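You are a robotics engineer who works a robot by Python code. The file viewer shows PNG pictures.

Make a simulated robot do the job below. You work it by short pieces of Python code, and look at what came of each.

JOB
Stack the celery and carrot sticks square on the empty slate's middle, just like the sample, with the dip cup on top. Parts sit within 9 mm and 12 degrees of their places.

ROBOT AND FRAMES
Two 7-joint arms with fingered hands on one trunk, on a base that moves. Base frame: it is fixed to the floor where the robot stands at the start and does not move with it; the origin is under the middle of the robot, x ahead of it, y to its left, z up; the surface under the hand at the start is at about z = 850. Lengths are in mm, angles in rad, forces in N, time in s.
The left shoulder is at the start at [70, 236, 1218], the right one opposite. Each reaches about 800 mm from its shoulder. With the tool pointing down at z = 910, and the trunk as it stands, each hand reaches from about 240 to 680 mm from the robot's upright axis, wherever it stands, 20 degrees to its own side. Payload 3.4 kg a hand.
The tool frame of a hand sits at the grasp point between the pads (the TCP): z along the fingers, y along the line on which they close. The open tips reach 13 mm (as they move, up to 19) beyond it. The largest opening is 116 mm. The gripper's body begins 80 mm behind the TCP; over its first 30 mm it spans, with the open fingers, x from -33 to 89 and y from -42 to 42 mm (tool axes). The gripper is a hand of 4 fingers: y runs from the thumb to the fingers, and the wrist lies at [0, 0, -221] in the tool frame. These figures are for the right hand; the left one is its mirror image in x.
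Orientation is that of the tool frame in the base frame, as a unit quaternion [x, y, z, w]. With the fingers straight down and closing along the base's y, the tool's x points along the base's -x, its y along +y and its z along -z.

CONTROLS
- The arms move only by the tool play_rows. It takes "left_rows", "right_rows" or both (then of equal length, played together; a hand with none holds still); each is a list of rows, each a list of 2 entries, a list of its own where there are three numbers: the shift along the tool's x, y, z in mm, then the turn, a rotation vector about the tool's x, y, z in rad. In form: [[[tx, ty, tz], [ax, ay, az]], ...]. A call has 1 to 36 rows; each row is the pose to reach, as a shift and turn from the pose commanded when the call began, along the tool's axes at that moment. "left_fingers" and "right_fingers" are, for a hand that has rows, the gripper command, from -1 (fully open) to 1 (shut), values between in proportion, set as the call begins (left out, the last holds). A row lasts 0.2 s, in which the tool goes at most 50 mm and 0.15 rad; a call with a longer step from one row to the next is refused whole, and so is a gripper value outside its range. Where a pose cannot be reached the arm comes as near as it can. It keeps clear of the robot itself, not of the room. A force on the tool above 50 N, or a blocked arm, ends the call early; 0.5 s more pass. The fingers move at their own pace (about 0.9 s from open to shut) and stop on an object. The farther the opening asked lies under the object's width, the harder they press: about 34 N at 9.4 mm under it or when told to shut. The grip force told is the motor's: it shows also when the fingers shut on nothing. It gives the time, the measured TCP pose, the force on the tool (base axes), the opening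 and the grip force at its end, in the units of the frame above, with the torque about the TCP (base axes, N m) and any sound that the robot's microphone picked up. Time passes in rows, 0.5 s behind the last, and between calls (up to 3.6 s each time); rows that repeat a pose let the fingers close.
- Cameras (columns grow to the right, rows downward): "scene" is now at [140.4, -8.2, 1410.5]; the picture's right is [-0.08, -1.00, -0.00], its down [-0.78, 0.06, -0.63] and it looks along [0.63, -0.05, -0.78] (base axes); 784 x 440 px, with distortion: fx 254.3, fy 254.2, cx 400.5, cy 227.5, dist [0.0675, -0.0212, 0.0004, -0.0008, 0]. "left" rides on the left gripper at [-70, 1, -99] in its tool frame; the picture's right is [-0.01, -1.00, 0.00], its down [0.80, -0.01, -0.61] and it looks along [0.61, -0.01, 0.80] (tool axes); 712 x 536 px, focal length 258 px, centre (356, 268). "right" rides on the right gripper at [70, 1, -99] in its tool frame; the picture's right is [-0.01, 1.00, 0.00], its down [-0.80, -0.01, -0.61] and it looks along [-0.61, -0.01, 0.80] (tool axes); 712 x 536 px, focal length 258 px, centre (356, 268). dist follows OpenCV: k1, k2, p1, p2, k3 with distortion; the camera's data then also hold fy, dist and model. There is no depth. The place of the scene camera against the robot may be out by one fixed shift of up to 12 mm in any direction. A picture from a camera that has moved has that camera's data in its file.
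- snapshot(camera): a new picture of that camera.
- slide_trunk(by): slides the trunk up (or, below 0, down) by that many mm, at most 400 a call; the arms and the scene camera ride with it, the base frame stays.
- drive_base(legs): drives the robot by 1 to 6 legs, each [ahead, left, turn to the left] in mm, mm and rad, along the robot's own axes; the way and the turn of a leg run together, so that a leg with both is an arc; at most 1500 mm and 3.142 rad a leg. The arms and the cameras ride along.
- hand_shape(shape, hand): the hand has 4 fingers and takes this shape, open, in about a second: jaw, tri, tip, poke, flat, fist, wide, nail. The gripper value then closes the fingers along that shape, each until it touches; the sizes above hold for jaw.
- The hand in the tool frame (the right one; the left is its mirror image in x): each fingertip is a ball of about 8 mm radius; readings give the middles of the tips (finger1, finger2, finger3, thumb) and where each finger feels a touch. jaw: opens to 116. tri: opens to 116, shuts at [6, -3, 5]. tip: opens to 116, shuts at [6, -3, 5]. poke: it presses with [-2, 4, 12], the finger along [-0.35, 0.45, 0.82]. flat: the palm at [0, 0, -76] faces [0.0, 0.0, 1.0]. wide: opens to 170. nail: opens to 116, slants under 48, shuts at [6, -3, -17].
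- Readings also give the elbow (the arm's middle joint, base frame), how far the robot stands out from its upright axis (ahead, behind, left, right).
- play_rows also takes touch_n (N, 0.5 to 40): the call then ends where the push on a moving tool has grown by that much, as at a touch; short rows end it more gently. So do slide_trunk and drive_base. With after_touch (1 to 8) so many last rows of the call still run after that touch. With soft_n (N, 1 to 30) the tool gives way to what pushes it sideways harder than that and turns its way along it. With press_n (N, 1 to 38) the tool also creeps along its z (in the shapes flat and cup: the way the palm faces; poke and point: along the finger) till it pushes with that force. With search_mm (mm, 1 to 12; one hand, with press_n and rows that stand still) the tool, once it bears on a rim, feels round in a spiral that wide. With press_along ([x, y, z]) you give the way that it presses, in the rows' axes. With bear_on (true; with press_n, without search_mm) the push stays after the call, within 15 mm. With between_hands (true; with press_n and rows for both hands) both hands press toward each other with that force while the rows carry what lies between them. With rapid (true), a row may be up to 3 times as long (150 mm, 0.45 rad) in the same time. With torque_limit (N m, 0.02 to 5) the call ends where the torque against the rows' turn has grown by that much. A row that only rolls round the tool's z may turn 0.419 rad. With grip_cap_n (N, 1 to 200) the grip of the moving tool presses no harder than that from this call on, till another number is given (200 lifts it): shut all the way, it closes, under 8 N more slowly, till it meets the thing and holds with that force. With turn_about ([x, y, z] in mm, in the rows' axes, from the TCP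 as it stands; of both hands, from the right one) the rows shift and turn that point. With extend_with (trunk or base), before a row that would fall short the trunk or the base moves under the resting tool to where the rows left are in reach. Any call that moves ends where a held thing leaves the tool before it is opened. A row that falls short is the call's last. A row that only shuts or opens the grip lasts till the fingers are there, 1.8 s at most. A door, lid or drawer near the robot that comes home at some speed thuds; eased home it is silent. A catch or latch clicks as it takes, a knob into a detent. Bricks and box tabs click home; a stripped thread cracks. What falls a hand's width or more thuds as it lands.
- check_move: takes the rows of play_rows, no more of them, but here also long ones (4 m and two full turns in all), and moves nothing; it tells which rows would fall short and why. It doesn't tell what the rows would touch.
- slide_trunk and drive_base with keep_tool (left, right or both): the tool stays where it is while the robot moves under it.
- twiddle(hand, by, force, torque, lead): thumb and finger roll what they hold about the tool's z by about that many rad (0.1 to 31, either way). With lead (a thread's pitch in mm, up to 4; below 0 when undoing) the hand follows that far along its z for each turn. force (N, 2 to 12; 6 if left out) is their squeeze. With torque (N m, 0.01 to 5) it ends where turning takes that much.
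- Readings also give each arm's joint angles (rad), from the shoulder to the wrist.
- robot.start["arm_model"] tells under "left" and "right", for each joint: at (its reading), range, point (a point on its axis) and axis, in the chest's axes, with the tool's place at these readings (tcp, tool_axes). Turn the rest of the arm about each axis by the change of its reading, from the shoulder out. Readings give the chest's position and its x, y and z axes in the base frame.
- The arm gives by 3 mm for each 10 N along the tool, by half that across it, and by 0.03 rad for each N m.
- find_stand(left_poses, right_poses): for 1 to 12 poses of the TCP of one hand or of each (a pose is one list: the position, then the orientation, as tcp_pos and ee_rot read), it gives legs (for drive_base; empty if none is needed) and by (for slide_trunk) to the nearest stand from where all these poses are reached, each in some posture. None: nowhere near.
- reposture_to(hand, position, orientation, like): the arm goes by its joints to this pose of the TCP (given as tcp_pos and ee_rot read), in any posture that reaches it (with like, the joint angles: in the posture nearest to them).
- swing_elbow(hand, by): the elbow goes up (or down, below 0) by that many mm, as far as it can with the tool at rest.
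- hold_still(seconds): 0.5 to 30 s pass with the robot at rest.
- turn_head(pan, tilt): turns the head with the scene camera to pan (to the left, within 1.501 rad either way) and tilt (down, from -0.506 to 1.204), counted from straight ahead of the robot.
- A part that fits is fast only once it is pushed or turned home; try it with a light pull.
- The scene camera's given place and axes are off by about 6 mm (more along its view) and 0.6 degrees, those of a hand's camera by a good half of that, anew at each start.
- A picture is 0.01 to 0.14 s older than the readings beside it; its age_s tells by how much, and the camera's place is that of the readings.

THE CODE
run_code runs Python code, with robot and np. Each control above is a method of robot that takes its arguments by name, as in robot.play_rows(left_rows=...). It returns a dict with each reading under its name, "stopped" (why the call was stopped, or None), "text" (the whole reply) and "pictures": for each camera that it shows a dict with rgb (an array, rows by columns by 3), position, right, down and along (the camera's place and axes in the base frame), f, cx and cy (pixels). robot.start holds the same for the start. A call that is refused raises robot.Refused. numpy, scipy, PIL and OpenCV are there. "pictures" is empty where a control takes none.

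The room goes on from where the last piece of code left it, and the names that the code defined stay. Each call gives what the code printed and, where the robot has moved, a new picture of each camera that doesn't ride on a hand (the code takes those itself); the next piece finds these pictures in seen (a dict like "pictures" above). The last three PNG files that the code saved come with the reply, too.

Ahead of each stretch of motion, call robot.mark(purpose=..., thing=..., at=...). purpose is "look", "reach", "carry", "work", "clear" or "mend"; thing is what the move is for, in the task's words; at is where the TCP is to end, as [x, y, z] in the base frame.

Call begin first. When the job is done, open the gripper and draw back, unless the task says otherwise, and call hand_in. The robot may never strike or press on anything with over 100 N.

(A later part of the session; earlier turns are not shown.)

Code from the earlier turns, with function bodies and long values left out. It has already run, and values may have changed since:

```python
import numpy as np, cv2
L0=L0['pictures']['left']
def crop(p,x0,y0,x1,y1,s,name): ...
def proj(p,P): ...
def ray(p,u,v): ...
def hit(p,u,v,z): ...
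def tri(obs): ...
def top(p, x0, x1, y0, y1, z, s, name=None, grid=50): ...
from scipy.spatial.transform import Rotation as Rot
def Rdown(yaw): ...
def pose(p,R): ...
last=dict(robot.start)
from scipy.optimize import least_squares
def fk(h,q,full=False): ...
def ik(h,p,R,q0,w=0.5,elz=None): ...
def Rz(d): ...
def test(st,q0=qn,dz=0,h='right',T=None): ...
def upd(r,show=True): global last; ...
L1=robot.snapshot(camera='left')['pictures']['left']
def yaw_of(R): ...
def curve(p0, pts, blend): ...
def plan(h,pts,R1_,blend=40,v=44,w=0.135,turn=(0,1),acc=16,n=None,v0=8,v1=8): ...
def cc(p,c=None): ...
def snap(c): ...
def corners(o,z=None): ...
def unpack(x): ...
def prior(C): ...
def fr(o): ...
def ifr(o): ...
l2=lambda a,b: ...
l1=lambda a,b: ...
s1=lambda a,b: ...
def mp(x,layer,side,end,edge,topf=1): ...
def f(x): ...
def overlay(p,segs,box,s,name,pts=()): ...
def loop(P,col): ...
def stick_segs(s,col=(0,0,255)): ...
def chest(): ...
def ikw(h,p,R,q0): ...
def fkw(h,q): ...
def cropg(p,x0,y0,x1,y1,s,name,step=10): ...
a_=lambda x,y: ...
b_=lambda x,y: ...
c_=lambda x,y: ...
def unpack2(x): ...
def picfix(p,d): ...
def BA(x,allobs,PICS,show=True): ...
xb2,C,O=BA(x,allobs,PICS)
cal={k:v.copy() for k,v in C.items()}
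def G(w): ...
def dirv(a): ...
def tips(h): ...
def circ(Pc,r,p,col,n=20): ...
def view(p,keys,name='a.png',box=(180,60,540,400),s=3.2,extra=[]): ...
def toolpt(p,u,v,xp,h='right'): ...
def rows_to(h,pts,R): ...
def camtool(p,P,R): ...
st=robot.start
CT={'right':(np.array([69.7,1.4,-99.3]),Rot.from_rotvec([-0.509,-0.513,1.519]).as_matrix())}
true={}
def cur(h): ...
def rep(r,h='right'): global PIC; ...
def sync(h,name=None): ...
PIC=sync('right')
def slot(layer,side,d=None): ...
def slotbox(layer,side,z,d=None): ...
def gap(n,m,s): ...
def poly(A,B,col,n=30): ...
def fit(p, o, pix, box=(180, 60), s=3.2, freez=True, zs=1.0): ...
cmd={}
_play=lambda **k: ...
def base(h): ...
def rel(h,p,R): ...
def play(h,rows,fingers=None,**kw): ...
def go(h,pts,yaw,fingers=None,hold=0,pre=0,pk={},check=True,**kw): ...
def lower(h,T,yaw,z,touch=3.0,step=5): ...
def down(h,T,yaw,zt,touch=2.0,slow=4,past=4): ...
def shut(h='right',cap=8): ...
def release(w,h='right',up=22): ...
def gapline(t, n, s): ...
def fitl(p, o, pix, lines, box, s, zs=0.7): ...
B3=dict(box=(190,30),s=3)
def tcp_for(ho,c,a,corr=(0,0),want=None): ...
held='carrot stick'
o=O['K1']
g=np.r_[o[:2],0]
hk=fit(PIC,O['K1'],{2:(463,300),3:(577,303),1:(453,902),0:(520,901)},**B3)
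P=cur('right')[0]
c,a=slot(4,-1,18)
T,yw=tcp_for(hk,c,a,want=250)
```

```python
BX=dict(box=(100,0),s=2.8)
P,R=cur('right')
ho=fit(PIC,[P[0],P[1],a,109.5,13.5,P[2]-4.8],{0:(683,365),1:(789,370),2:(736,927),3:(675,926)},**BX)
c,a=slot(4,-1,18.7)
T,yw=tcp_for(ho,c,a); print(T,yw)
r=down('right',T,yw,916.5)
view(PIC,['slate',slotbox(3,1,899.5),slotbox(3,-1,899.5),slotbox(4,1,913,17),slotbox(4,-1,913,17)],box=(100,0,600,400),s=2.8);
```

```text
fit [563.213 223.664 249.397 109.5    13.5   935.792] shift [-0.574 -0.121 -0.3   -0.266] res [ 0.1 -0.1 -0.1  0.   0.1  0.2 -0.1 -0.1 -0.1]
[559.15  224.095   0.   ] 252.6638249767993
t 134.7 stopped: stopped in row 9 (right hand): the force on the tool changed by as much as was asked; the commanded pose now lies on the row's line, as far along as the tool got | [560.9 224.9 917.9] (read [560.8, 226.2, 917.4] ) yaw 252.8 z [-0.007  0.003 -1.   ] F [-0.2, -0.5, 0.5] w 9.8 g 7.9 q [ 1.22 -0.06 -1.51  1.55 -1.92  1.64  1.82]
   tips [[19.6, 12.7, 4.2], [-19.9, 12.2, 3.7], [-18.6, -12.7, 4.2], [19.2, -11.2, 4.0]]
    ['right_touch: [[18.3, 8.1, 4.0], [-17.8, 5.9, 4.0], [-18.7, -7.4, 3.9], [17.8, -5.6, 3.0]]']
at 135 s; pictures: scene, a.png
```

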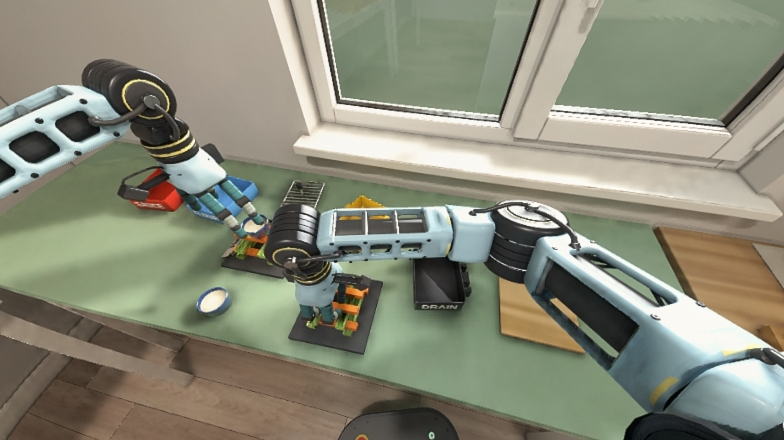

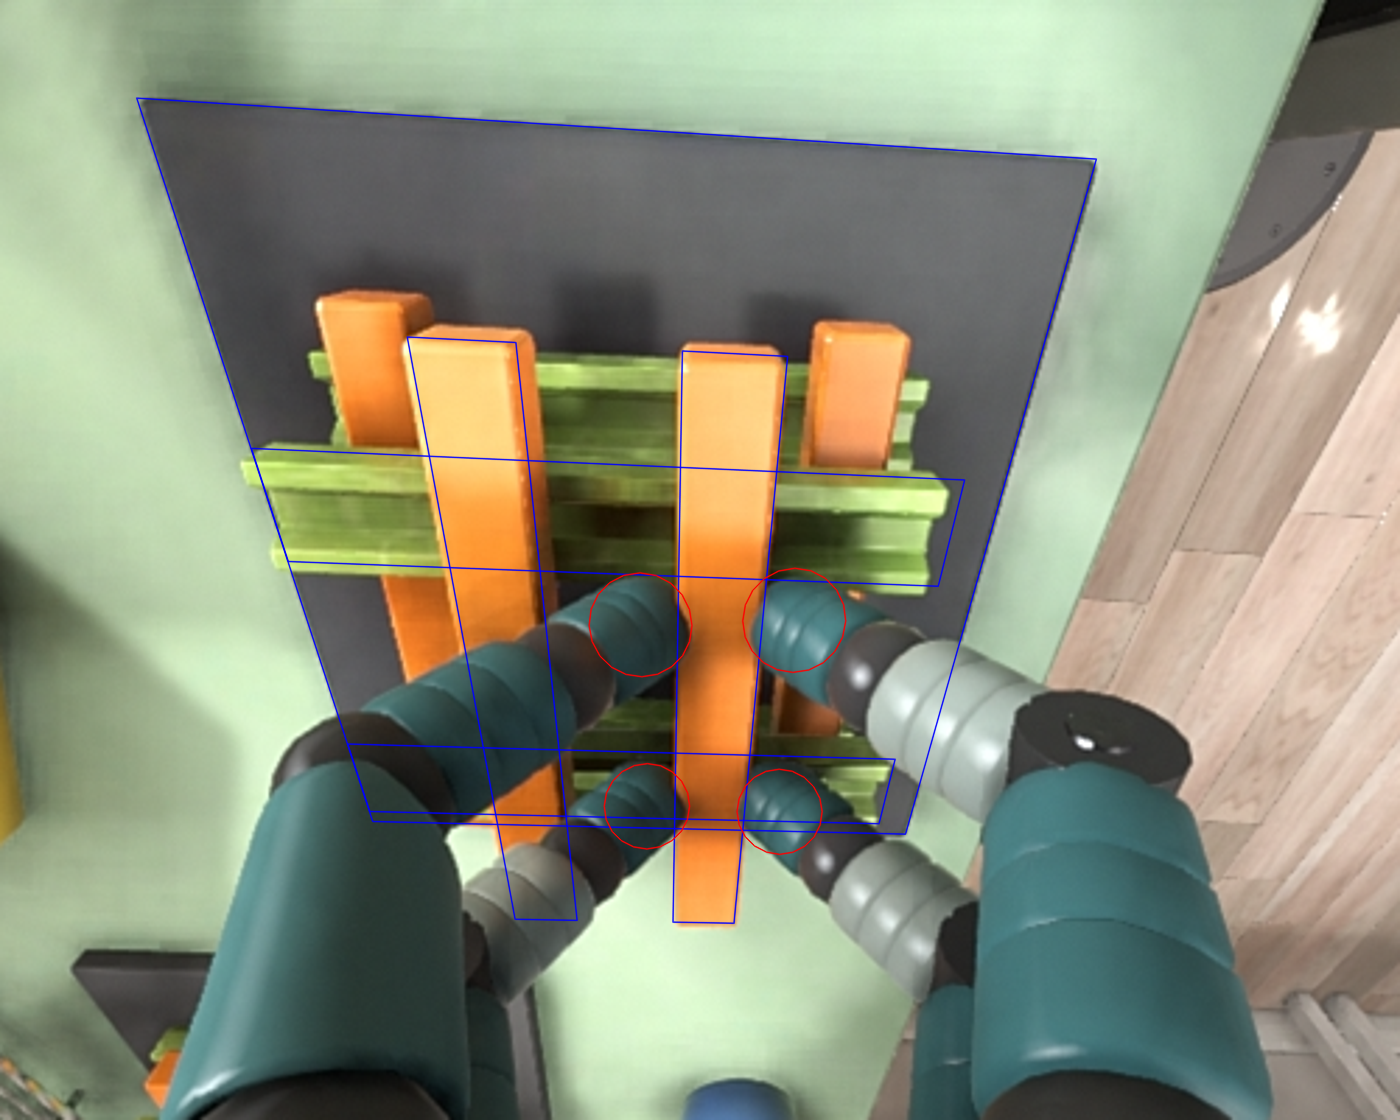

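```python
release(16.5)
view(PIC,['slate',slotbox(4,1,913,17),slotbox(4,-1,913,17)],box=(100,0,600,400),s=2.4,name='a.png');
RC=PIC
S5=snap('scene'); L5=snap('left')
cropg(L1,60,105,160,185,10,'b.png'); cropg(S5,180,275,245,325,14,'c.png')
```

```text
t 135.7 stopped: None | [560.8 224.8 918.1] (read [560.7, 226.1, 917.6] ) yaw 252.8 z [-0.007  0.003 -1.   ] F [1.0, 0.3, -0.1] w 16.9 g 0.0 q [ 1.22 -0.06 -1.51  1.55 -1.92  1.64  1.82]
   tips [[18.2, 16.4, 4.3], [-18.4, 15.5, 5.2], [-19.0, -15.7, 4.5], [19.6, -16.0, 3.9]]
   off cmd [-0.1 -0.1  0.2]
at 136 s; pictures: scene, a.png, b.png, c.png
```

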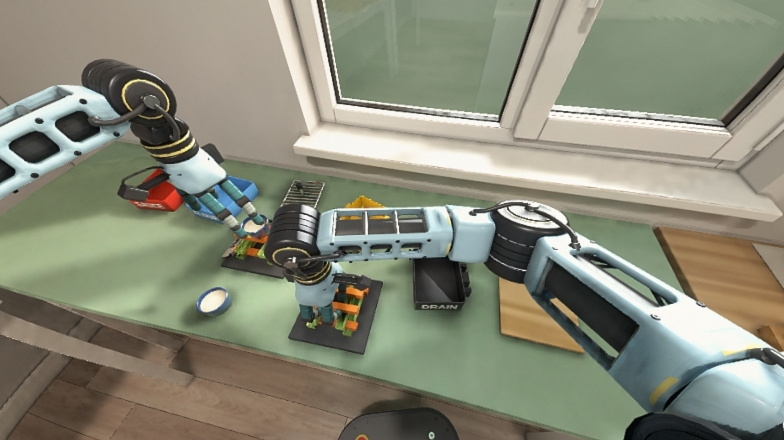

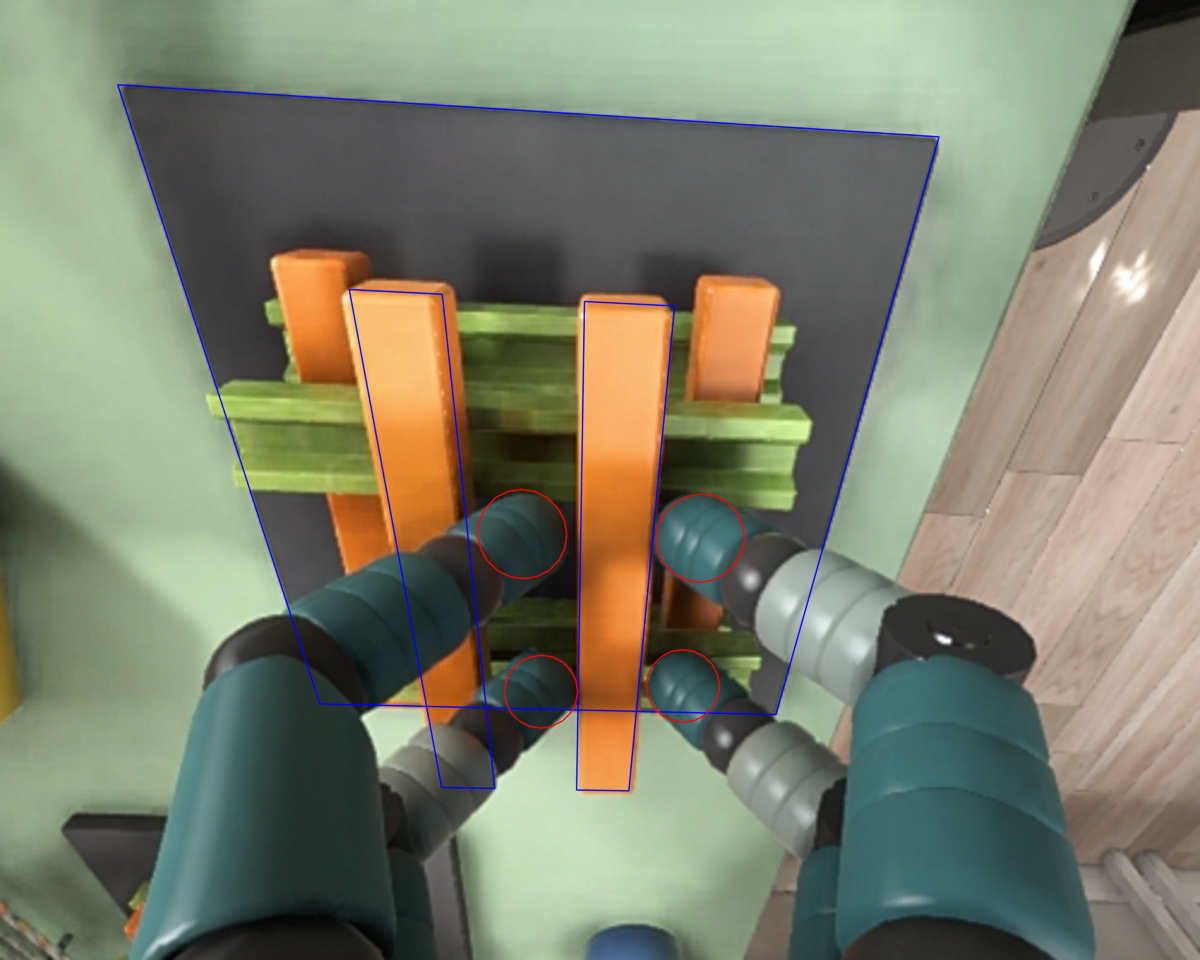

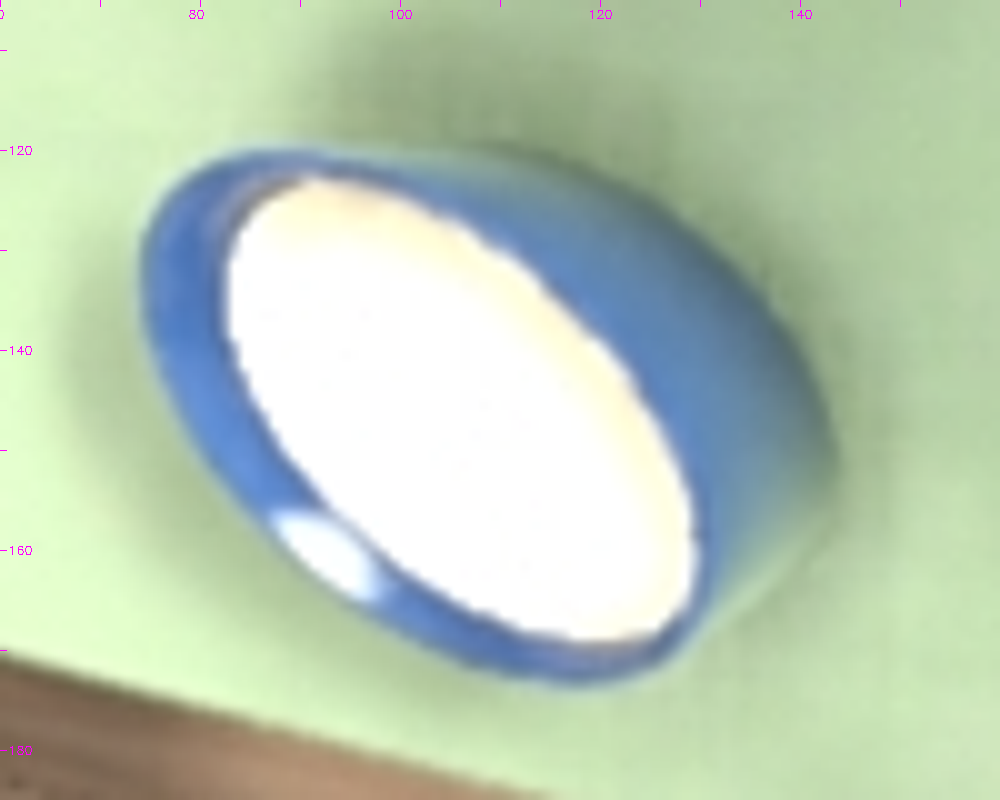

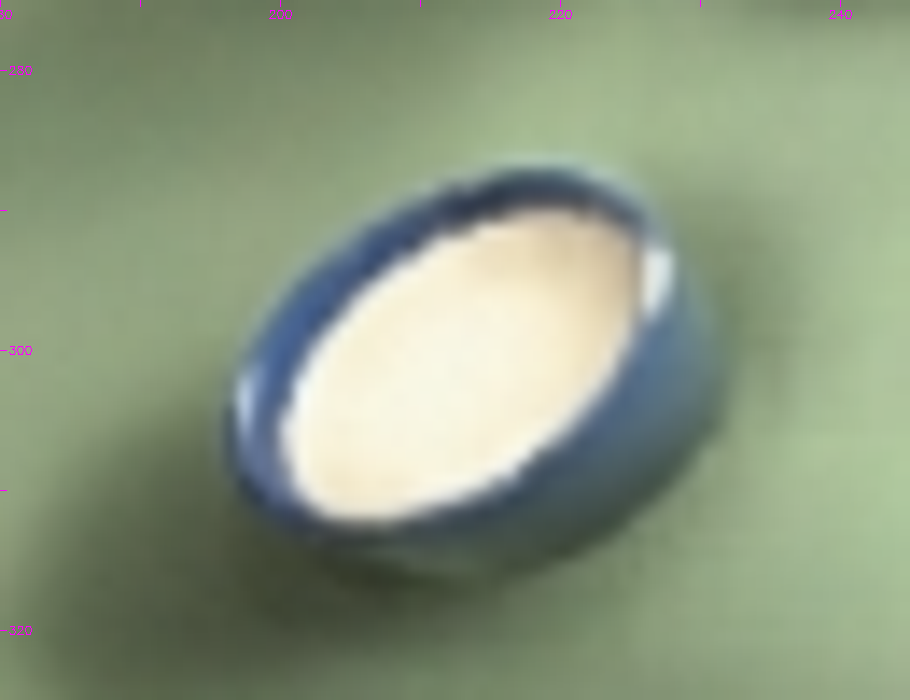

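```python
def circle(c,z,r,n=180):
    t=np.linspace(0,2*np.pi,n,endpoint=False); return np.stack([c[0]+r*np.cos(t),c[1]+r*np.sin(t),np.full(n,z)],1)
def cdist(p,c,z,r,uv):
    Q=proj(cc(p),circle(c,z,r)).astype(np.float32)
    return [cv2.pointPolygonTest(Q.reshape(-1,1,2),(float(a),float(b)),True) for a,b in uv]
def z_(pts,x0,y0,s): return np.array(pts)/s+[x0,y0]
rimobs=[(L1,z_([(138,270),(160,200),(215,158),(280,147),(160,400),(220,495),(300,575),(400,640),(500,680),(590,690),(660,668)],60,105,10)),
        (S5,z_([(224,420),(250,340),(320,255),(420,190),(540,162),(620,185),(250,505)],180,275,14))]
botobs=[(L1,z_([(560,155),(680,215),(780,325),(840,460)],60,105,10)),(S5,z_([(730,400),(660,490),(560,555),(460,578)],180,275,14))]
def f(x): return np.concatenate([cdist(p,x[:2],x[2],x[3],uv) for p,uv in rimobs]+[cdist(p,x[:2],851,x[4],uv) for p,uv in botobs])
s=least_squares(f,[625,475,885,28,22],diff_step=1e-3); cup=s.x; print(cup,f(cup).round(1))
def cupsegs(c,zb,zt,r0,r1): return loop(circle(c,zb,r0,36),(255,0,255))+loop(circle(c,zt,r1,36),(255,0,0))
overlay(L5,cupsegs(cup,851,cup[2],cup[4],cup[3])+cupsegs(O['samp'],913.5,913.5+cup[2]-851,cup[4],cup[3]),(270,0,480,290),4,'a.png')
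overlay(RC,cupsegs(cup,851,cup[2],cup[4],cup[3]),(320,360,410,440),10,'b.png');
```

```text
[628.398 477.807 880.909  29.031  24.713] [ 0.9  0.6  0.1 -0.2  0.  -0.1 -0.1  0.1  0.1 -0.  -0.1 -0.6 -0.7 -0.7 -0.7 -0.5 -0.  -0.5 -0.5 -0.4  0.3 -0.3  0.2  0.9  0.8  0. ]
at 136 s; pictures: a.png, b.png
```

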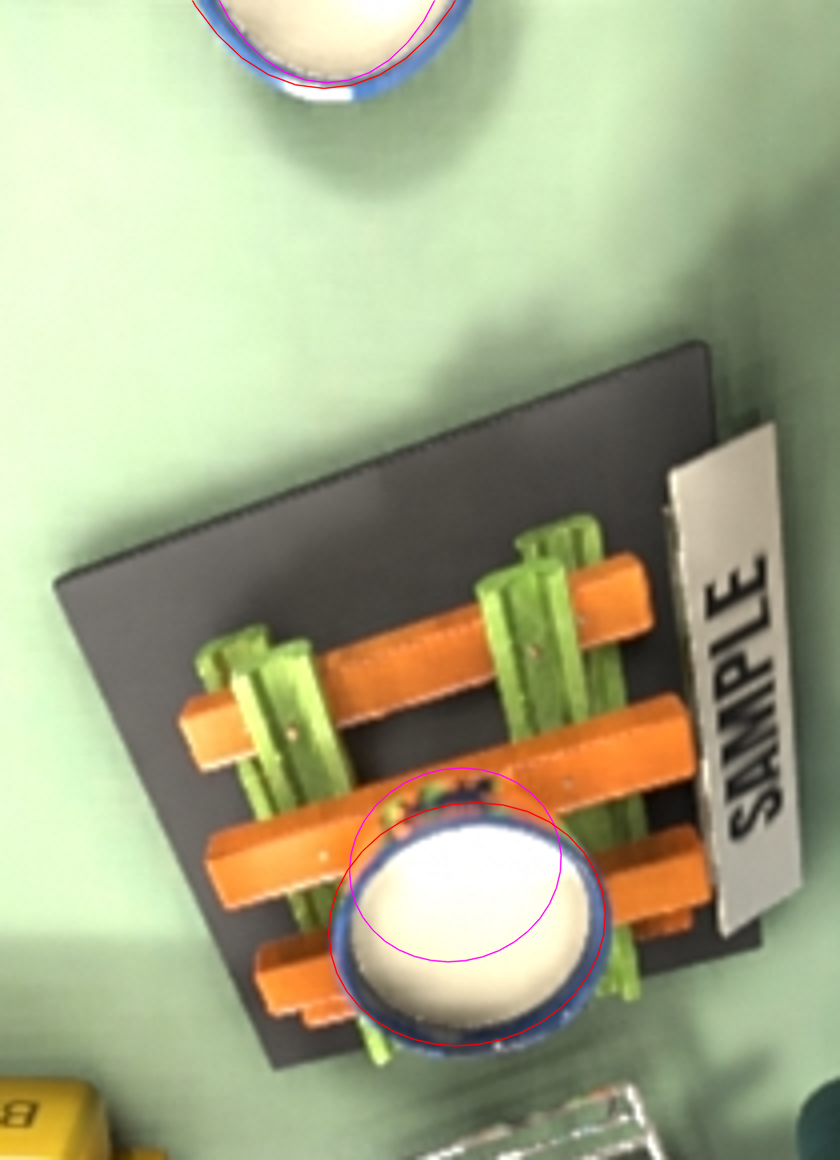

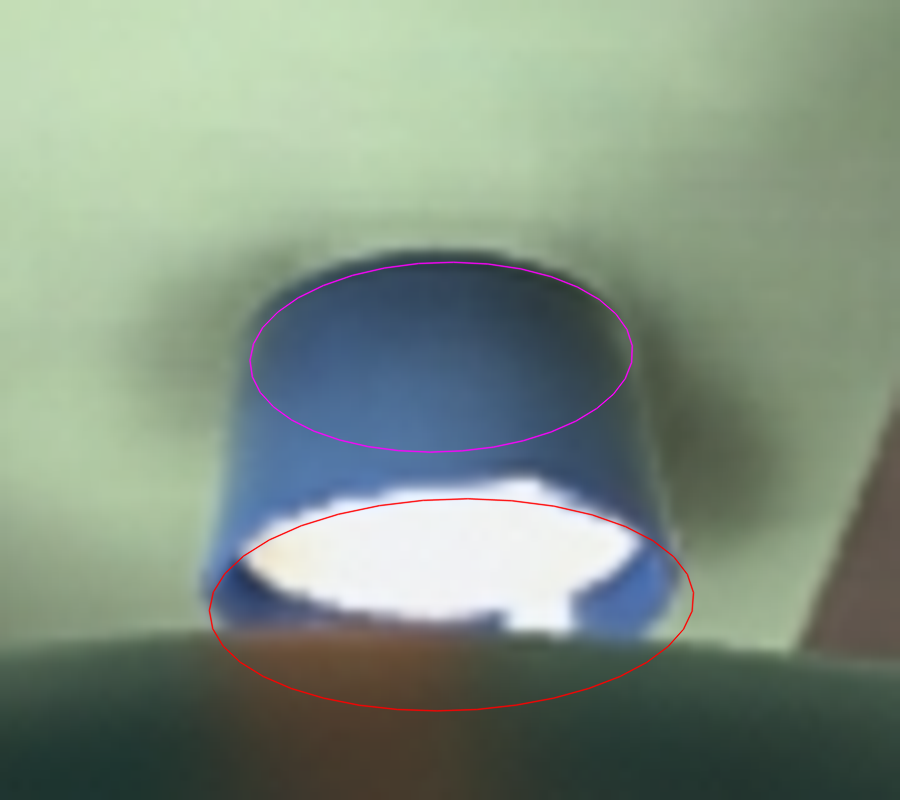

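```python
Rl=Rot.from_quat(last['left_ee_rot']).as_matrix(); ct=camtool(L5,np.array(last['left_tcp_pos']),Rl); print(ct, camtool(L0,np.array(st['left_tcp_pos']),Rot.from_quat(st['left_ee_rot']).as_matrix()))
ct0=camtool(L0,np.array(st['left_tcp_pos']),Rot.from_quat(st['left_ee_rot']).as_matrix())
CT['left']=(np.array([-69.7,1.4,-99.3]),Rot.from_rotvec((ct[1]+ct0[1])/2).as_matrix())
sync('left')
P,R=base('right')
robot.mark(purpose='clear',thing='carrot stick',at=[560,-20,1000])
play('right',[rel('right',P+[0,0,z],R) for z in (3,9,19,33)])
view(PIC,['slate',slotbox(4,1,913,17),slotbox(4,-1,913,17)],box=(100,0,600,400),s=2.4,name='b.png');
def both(lp,lyaw,rp,ryaw,lf=None,rf=None,lk={},rk={},**kw):
    out={}
    for h,pts,yw,k in (('left',lp,lyaw,lk),('right',rp,ryaw,rk)):
        keep=true[h]; true[h]=base(h); out[h]=plan(h,pts,Rdown(yw),**k)[0]; true[h]=keep
    n=max(len(v) for v in out.values())
    for h in out: out[h]+= [out[h][-1]]*(n-len(out[h]))
    c=robot.check_move(left_rows=out['left'],right_rows=out['right'])['text']
    if not c.startswith('every'): raise RuntimeError(c)
    b={h:base(h) for h in out}; a={}
    if lf is not None: a['left_fingers']=lf
    if rf is not None: a['right_fingers']=rf
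    r=robot.play_rows(left_rows=out['left'],right_rows=out['right'],**a,**kw)
    for h in ('right','left'):
        rep(r,h); pred=b[h][0]+b[h][1]@np.array(out[h][-1][0]); cmd[h]=pred+0.45*(cur(h)[0]-pred)
    return r
cupc=np.array([629,477,0.])
robot.mark(purpose='reach',thing='dip cup',at=[629,477,872])
P=base('right')[0]
both([cupc+[0,0,975],cupc+[0,0,915]],320,[[P[0],P[1]-30,990],[560,-20,1000]],262,lf=G(82),rf=-1,lk=dict(blend=50,v=32,acc=10,v1=5),rk=dict(blend=30,v=40))
LC=PIC
overlay(LC,cupsegs(cupc,851,880.5,24.7,28.5)+sum([circ(t,8,LC,(0,255,255)) for t in tips('left')],[]),(180,80,540,380),3.5,'a.png');
```

```text
(array([-69.352,  -1.432, -98.243]), array([-0.508,  0.511, -1.518])) (array([-71.901,   0.6  , -99.644]), array([-0.507,  0.513, -1.519]))
t 137.1 stopped: None | [559.1 223.7 950.5] (read [559.5, 224.7, 950.5] ) yaw 252.9 z [-0.002  0.003 -1.   ] F [-0.3, 0.7, 0.1] w 17.3 g 0.0 q [ 1.26 -0.06 -1.46  1.58 -1.88  1.7   1.84]
   tips [[18.8, 16.8, 4.3], [-18.4, 15.5, 5.2], [-19.0, -15.7, 4.5], [19.6, -16.0, 3.9]]
   off cmd [-1.8 -1.2 -0.5]
t 140.3 stopped: None | [557.7 -20.8 998.8] (read [557.6, -20.3, 998.8] ) yaw 261.7 z [ 0.004  0.    -1.   ] F [-0.3, 0.3, -0.6] w 114.9 g 0.2 q [ 1.31  0.82 -1.32  2.22 -1.68  1.72  1.44]
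   tips [[19.6, 66.6, 5.1], [-18.3, 65.7, 4.6], [-18.6, -66.0, 3.9], [19.5, -65.7, 4.0]]
t 140.3 stopped: None | [626.9 475.2 914.6] (read [626.4, 474.8, 915.1] ) yaw 320.0 z [ 0.004  0.002 -1.   ] F [-0.2, 0.1, 0.2] w 80.6 g 0.0 q [ 1.45  1.44 -1.72  2.   -1.7   1.33  1.52]
   tips [[-19.5, 49.0, 5.6], [18.6, 48.9, 5.1], [18.9, -46.9, 4.6], [-18.8, -48.3, 4.1]]
at 140 s; pictures: scene, b.png, a.png
```

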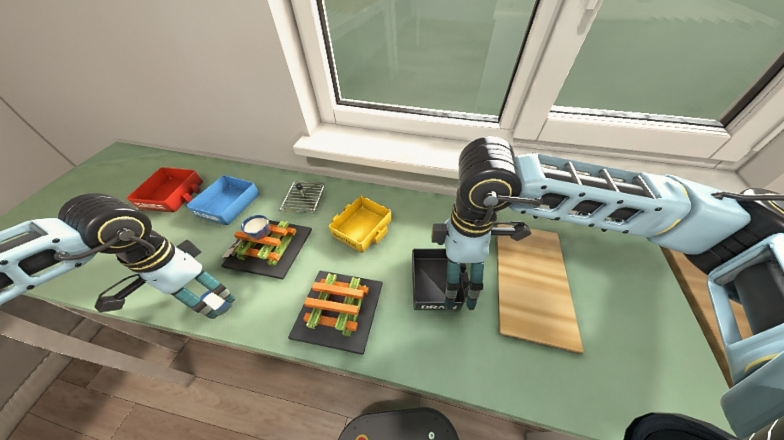

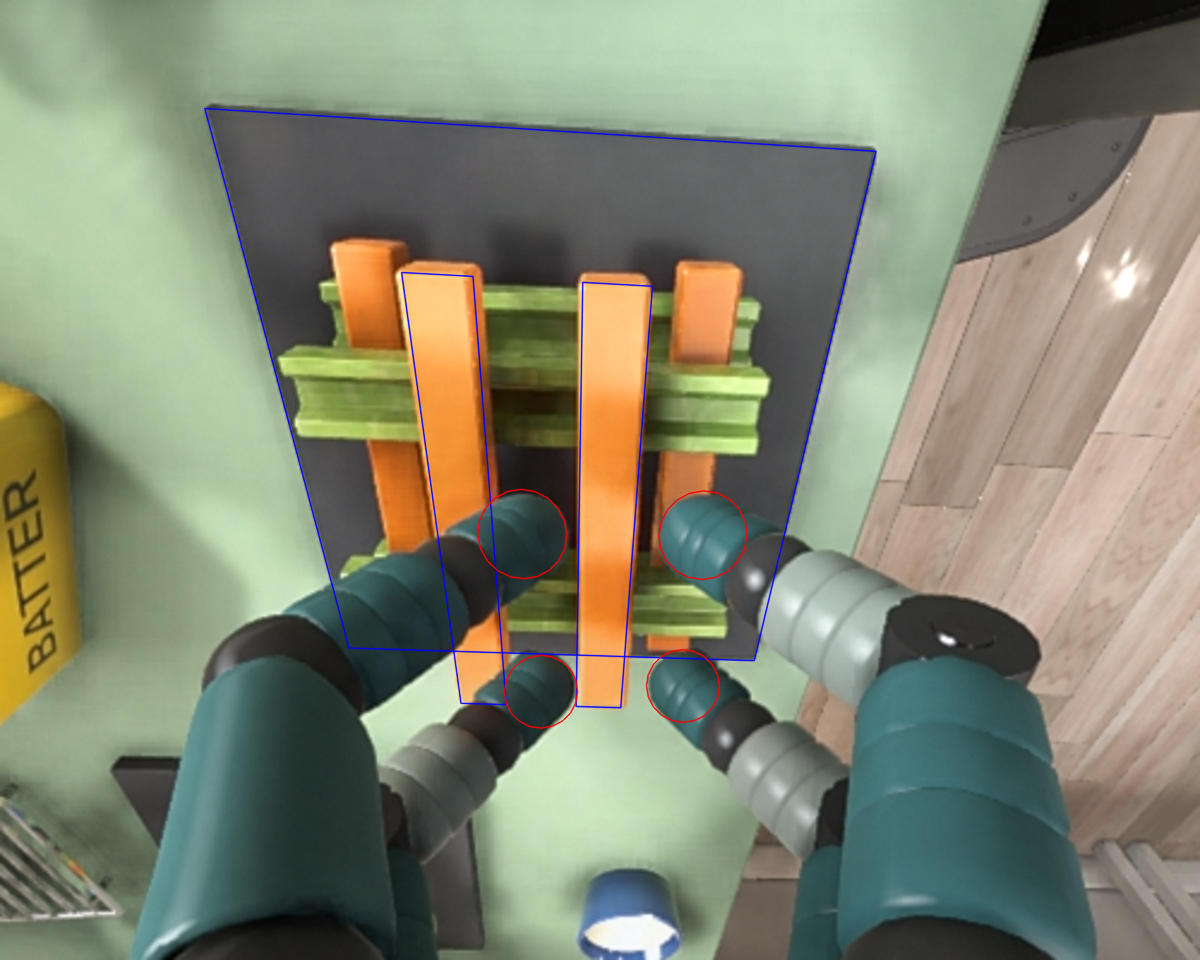

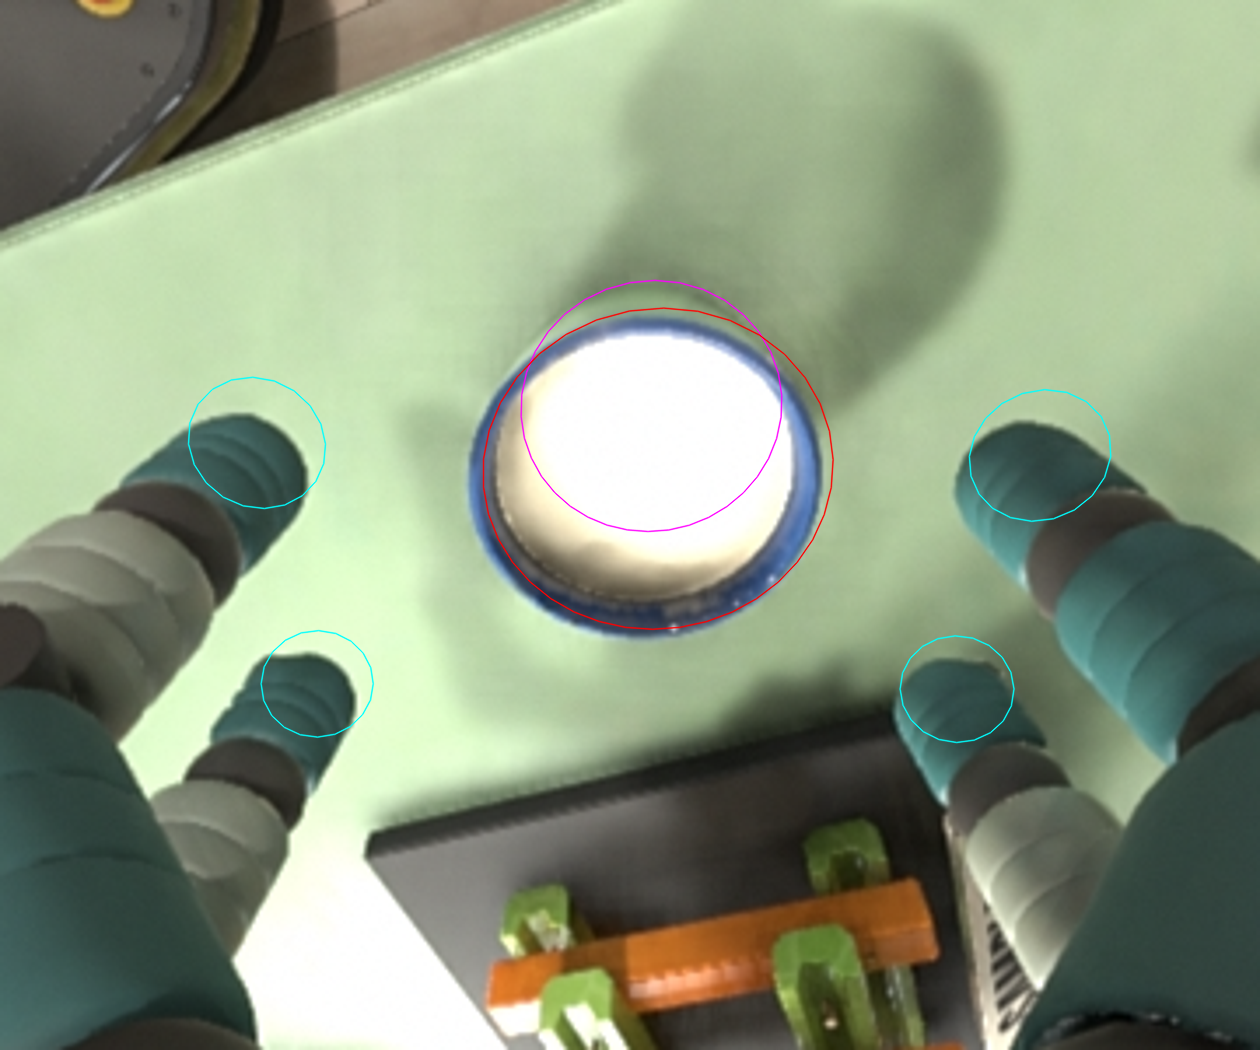

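```python
cal['left'][:2]+=[1.75,-3.2]
uv=z_([(469,480),(490,400),(560,337),(645,316),(740,340),(800,400),(822,480),(795,565),(730,620),(640,640),(550,617),(490,560)],180,80,3.5)
def f(x): return np.r_[cdist(LC,x[:2],x[2],x[3],uv),(x[2]-880)/2,(x[3]-28.5)/1]
s=least_squares(f,[629,477,880,28.5],diff_step=1e-3); cup2=s.x; print(cup2,f(cup2).round(1),cur('left')[0])
overlay(LC,cupsegs(cup2,851,cup2[2],24.7,cup2[3])+sum([circ(t,8,LC,(0,255,255)) for t in tips('left')],[])+loop(corners(O['samp']),(255,255,255)),(180,80,540,380),2.5,'b.png');
def lower(h,T,yaw,z,touch=3.0,step=5):
    P,R0_=base(h); R=Rdown(yaw); rv=Rot.from_matrix(R0_.T@R).as_rotvec(); n=max(2,int(np.ceil((P[2]-z-2)/step))); rows=[]
    for i in range(1,n+1):
        f=min(1,i/max(1,np.floor(0.45*n))); p=np.r_[P[:2]+(np.array(T[:2])-P[:2])*f, P[2]+(z+2-P[2])*i/n]
        rows.append(rel(h,p,R0_@Rot.from_rotvec(rv*f).as_matrix()))
    rows.append(rel(h,[T[0],T[1],z],R))
    return play(h,rows,touch_n=touch)
if np.linalg.norm(cup2[:2]-cupc[:2])<6:
    lower('left',cup2[:2],320,872.5)
    overlay(PIC,cupsegs(cup2,851,cup2[2],24.7,cup2[3])+sum([circ(t,8,PIC,(0,255,255)) for t in tips('left')],[]),(180,80,540,380),3.5,'a.png');
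```

```text
[627.557 477.687 880.195  28.777] [ 0.5 -0.3 -0.3 -0.2  0.   0.5  0.2 -0.5 -0.3  0.1 -0.   0.1  0.1  0.3] [626.851 475.232 914.597]
t 142.8 stopped: None | [628.7 477.  873. ] (read [628.3, 476.6, 873.8] ) yaw 320.1 z [ 0.002 -0.006 -1.   ] F [0.5, 0.1, 0.3] w 80.6 g 0.1 q [ 1.36  1.4  -1.75  1.93 -1.74  1.22  1.51]
   tips [[-19.5, 49.0, 5.6], [18.6, 48.9, 5.1], [18.9, -46.9, 4.6], [-18.8, -48.3, 4.1]]
   off cmd [ 1.1 -0.7  0.5]
at 143 s; pictures: scene, b.png, a.png
```

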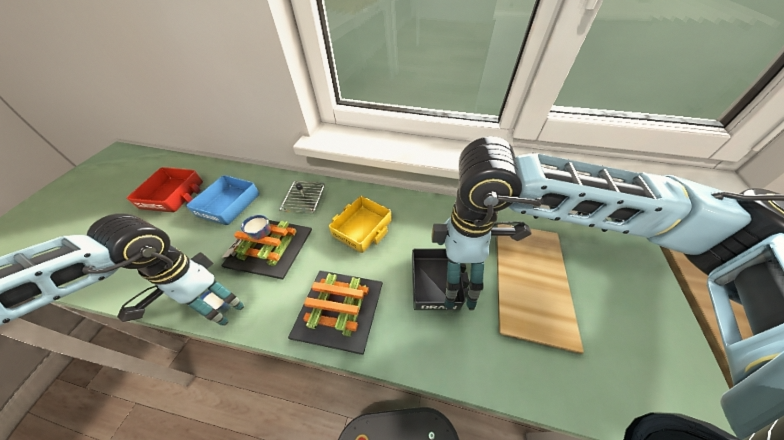

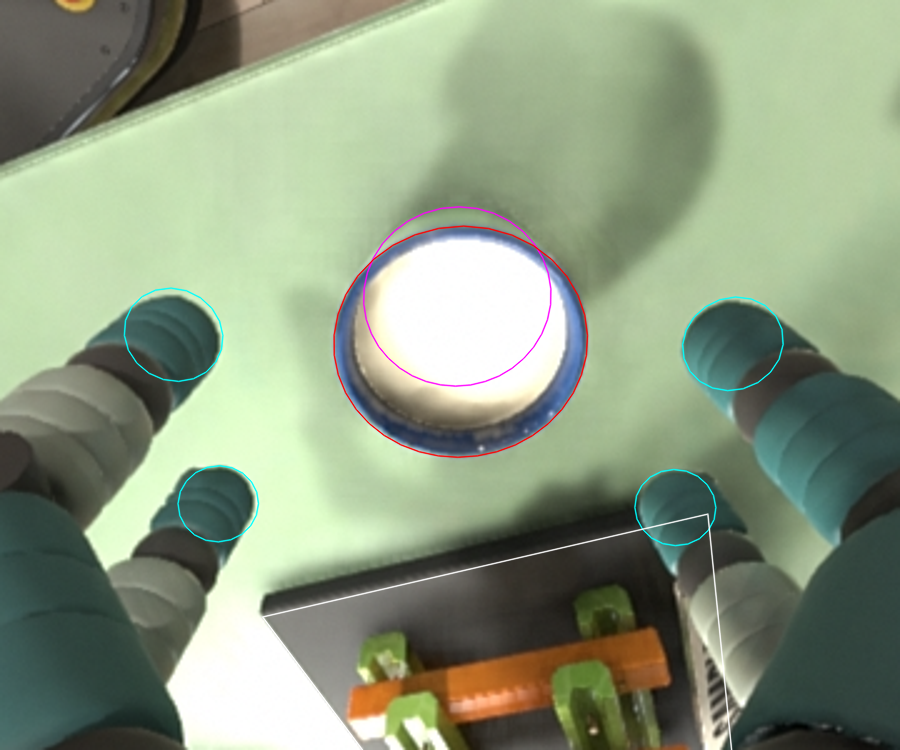

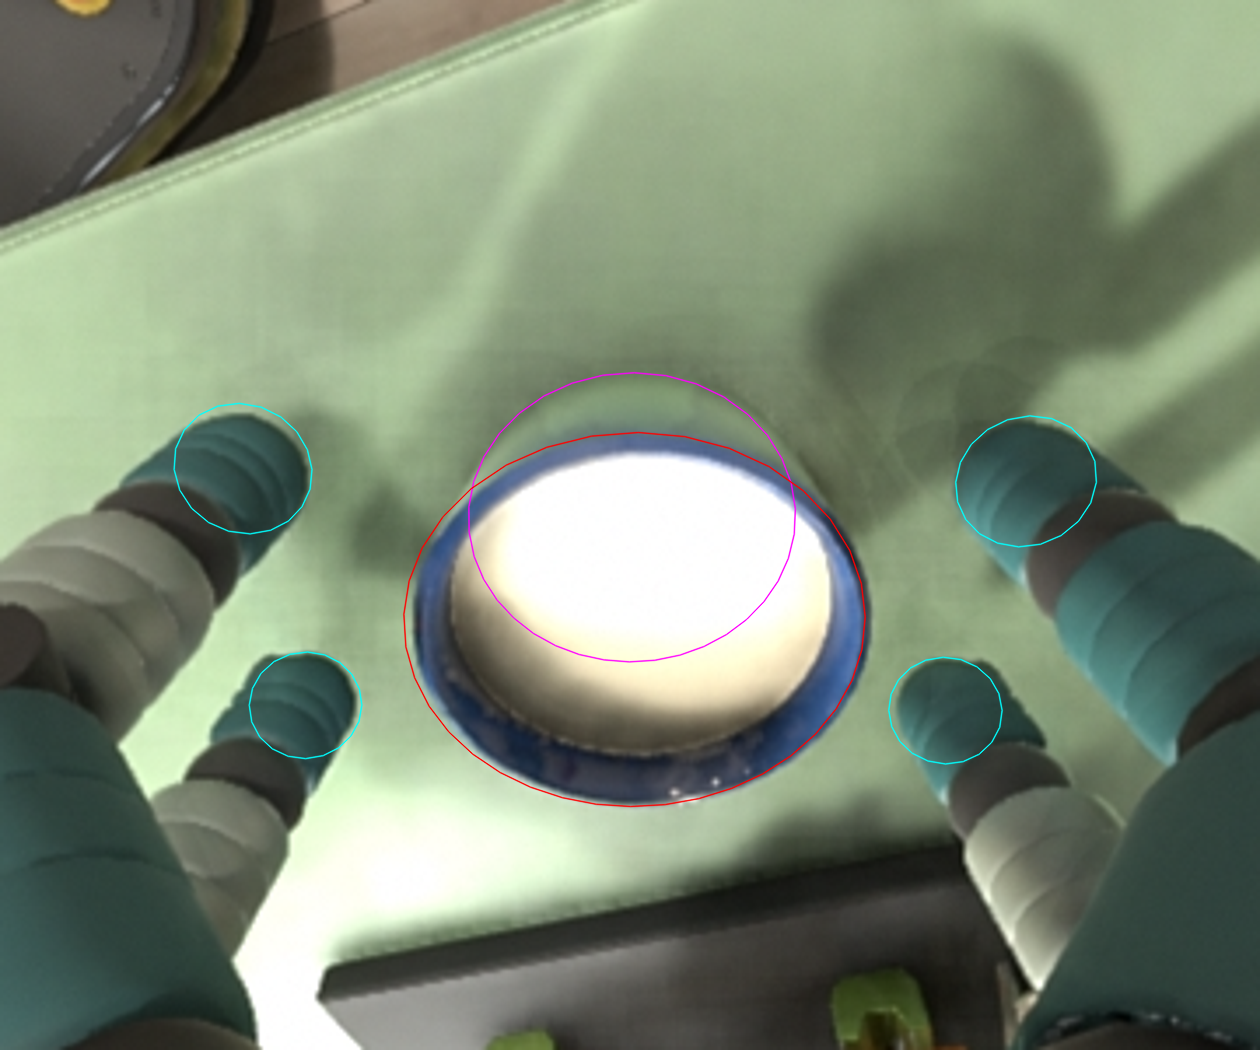

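```python
held='dip cup'
r=shut('left',10)
overlay(PIC,cupsegs(cup2,851,cup2[2],24.7,cup2[3])+sum([circ(t,8,PIC,(0,255,255)) for t in tips('left')],[]),(180,80,540,380),3.5,'a.png');
```

```text
t 145.1 stopped: None | [628.6 477.  872.6] (read [628.2, 476.6, 873.4] ) yaw 320.1 z [ 0.002 -0.006 -1.   ] F [0.1, 0.3, 0.6] w 39.5 g 7.2 q [ 1.36  1.4  -1.75  1.93 -1.74  1.22  1.51]
   tips [[-18.9, 28.1, 3.5], [19.3, 27.7, 4.7], [19.4, -26.9, 4.2], [-19.1, -26.5, 4.3]]
    ['left_touch: [[-15.4, 24.1, 3.2], [15.0, 24.1, 4.3], [15.4, -21.8, 3.8], [-15.6, -21.9, 3.2]]']
   off cmd [ 0.5 -0.4 -0.1]
at 145 s; pictures: scene, a.png
```

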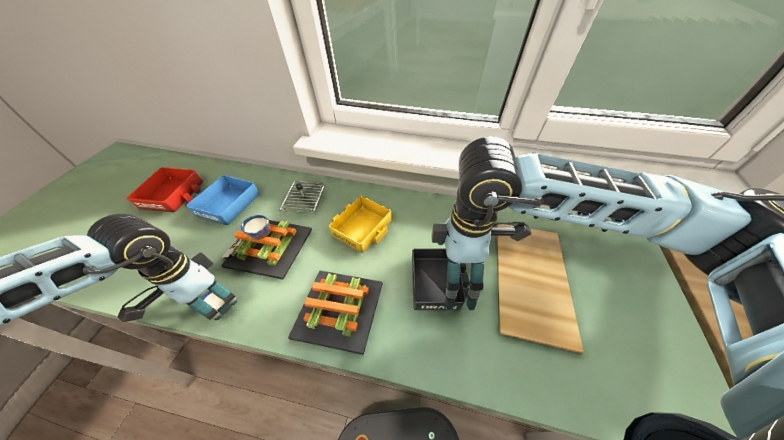

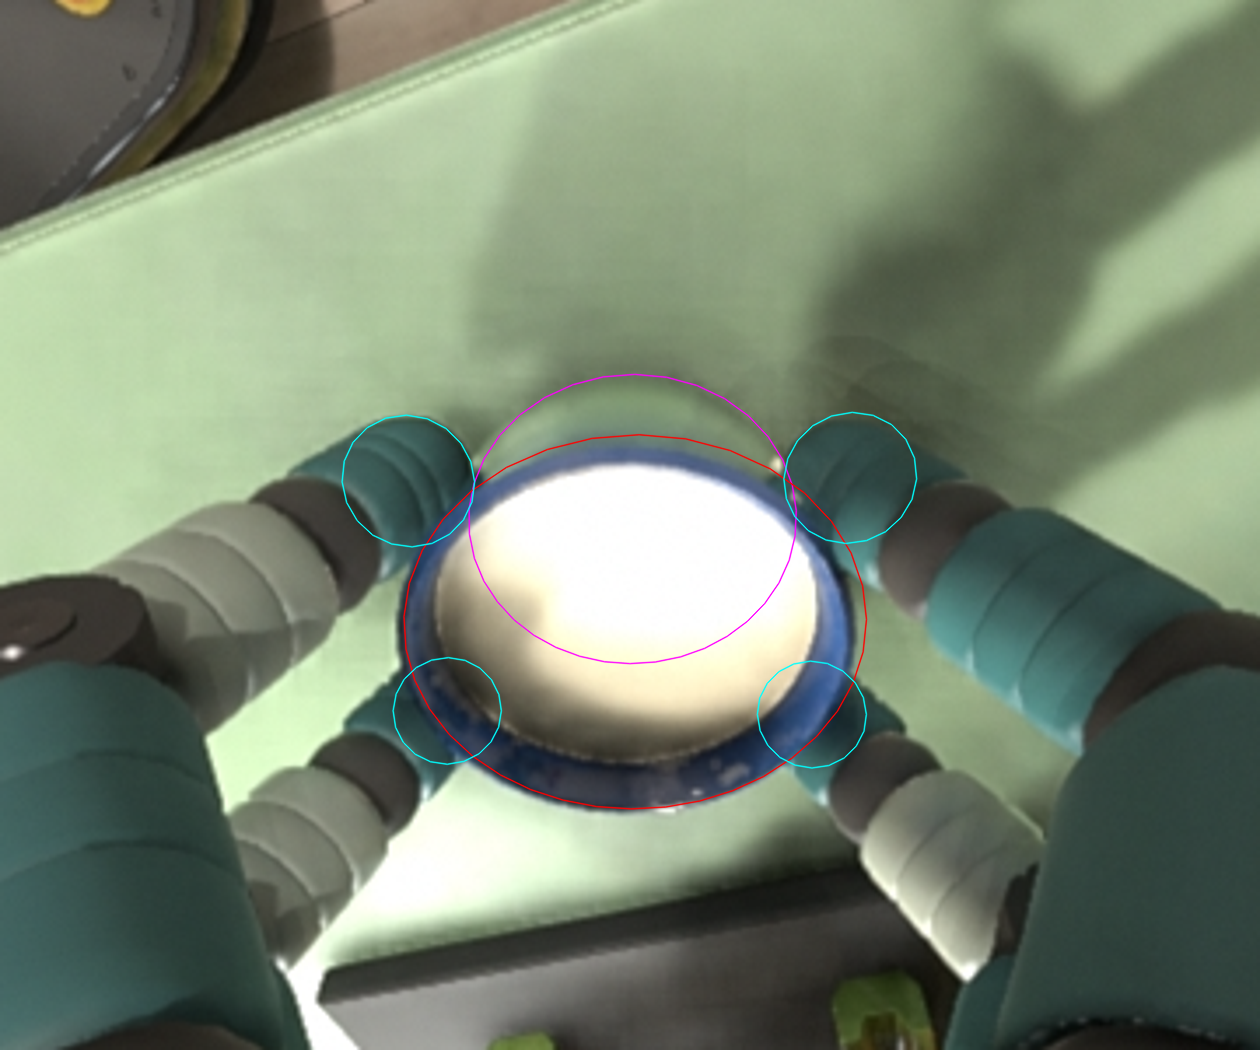

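```python
P,R=cur('left')
T=np.r_[O['slate'][:2],0]-R@np.array([0,1.0,0])*[1,1,0]
robot.mark(purpose='carry',thing=held,at=[T[0],T[1],937])
go('left',[[P[0],P[1],980],[T[0],T[1],980],[T[0],T[1],955]],320,pk=dict(blend=[60,22],v=32,v0=4,v1=4,acc=8))
stack=lambda: [slotbox(3,1,899.5),slotbox(3,-1,899.5),slotbox(4,1,913,17),slotbox(4,-1,913,17)]
LH=PIC
view(LH,['slate']+stack(),box=(130,0,600,400),s=2.9,name='a.png')
RH=sync('right'); P,R=cur('left'); cc_=P+R@[0,1,0]
segs=cupsegs(cc_,P[2]-22,P[2]+7.5,24.7,28.5)
for k in [O['slate']]+stack(): segs+=loop(corners(k),(0,0,255))
overlay(RH,segs,(260,220,450,400),6,'b.png');
```

```text
15 rows t 149.3 stopped: None | [577.4 216.  953.9] (read [576.7, 215.2, 955.0] ) yaw 320.0 z [-0.003  0.004 -1.   ] F [-0.6, -0.3, -1.3] w 38.9 g 9.6 q [ 1.52  0.75 -1.67  2.16 -1.68  1.48  2.36]
   tips [[-18.9, 28.1, 3.5], [19.3, 27.7, 4.7], [19.0, -26.4, 4.4], [-19.1, -26.5, 4.3]]
    ['left_touch: [[-15.6, 23.5, 4.4], [15.3, 24.1, 4.5], [15.1, -22.0, 4.0], [-15.9, -21.1, 4.3]]']
   off cmd [ 0.6 -2.2 -1.1]
at 149 s; pictures: scene, a.png, b.png
```

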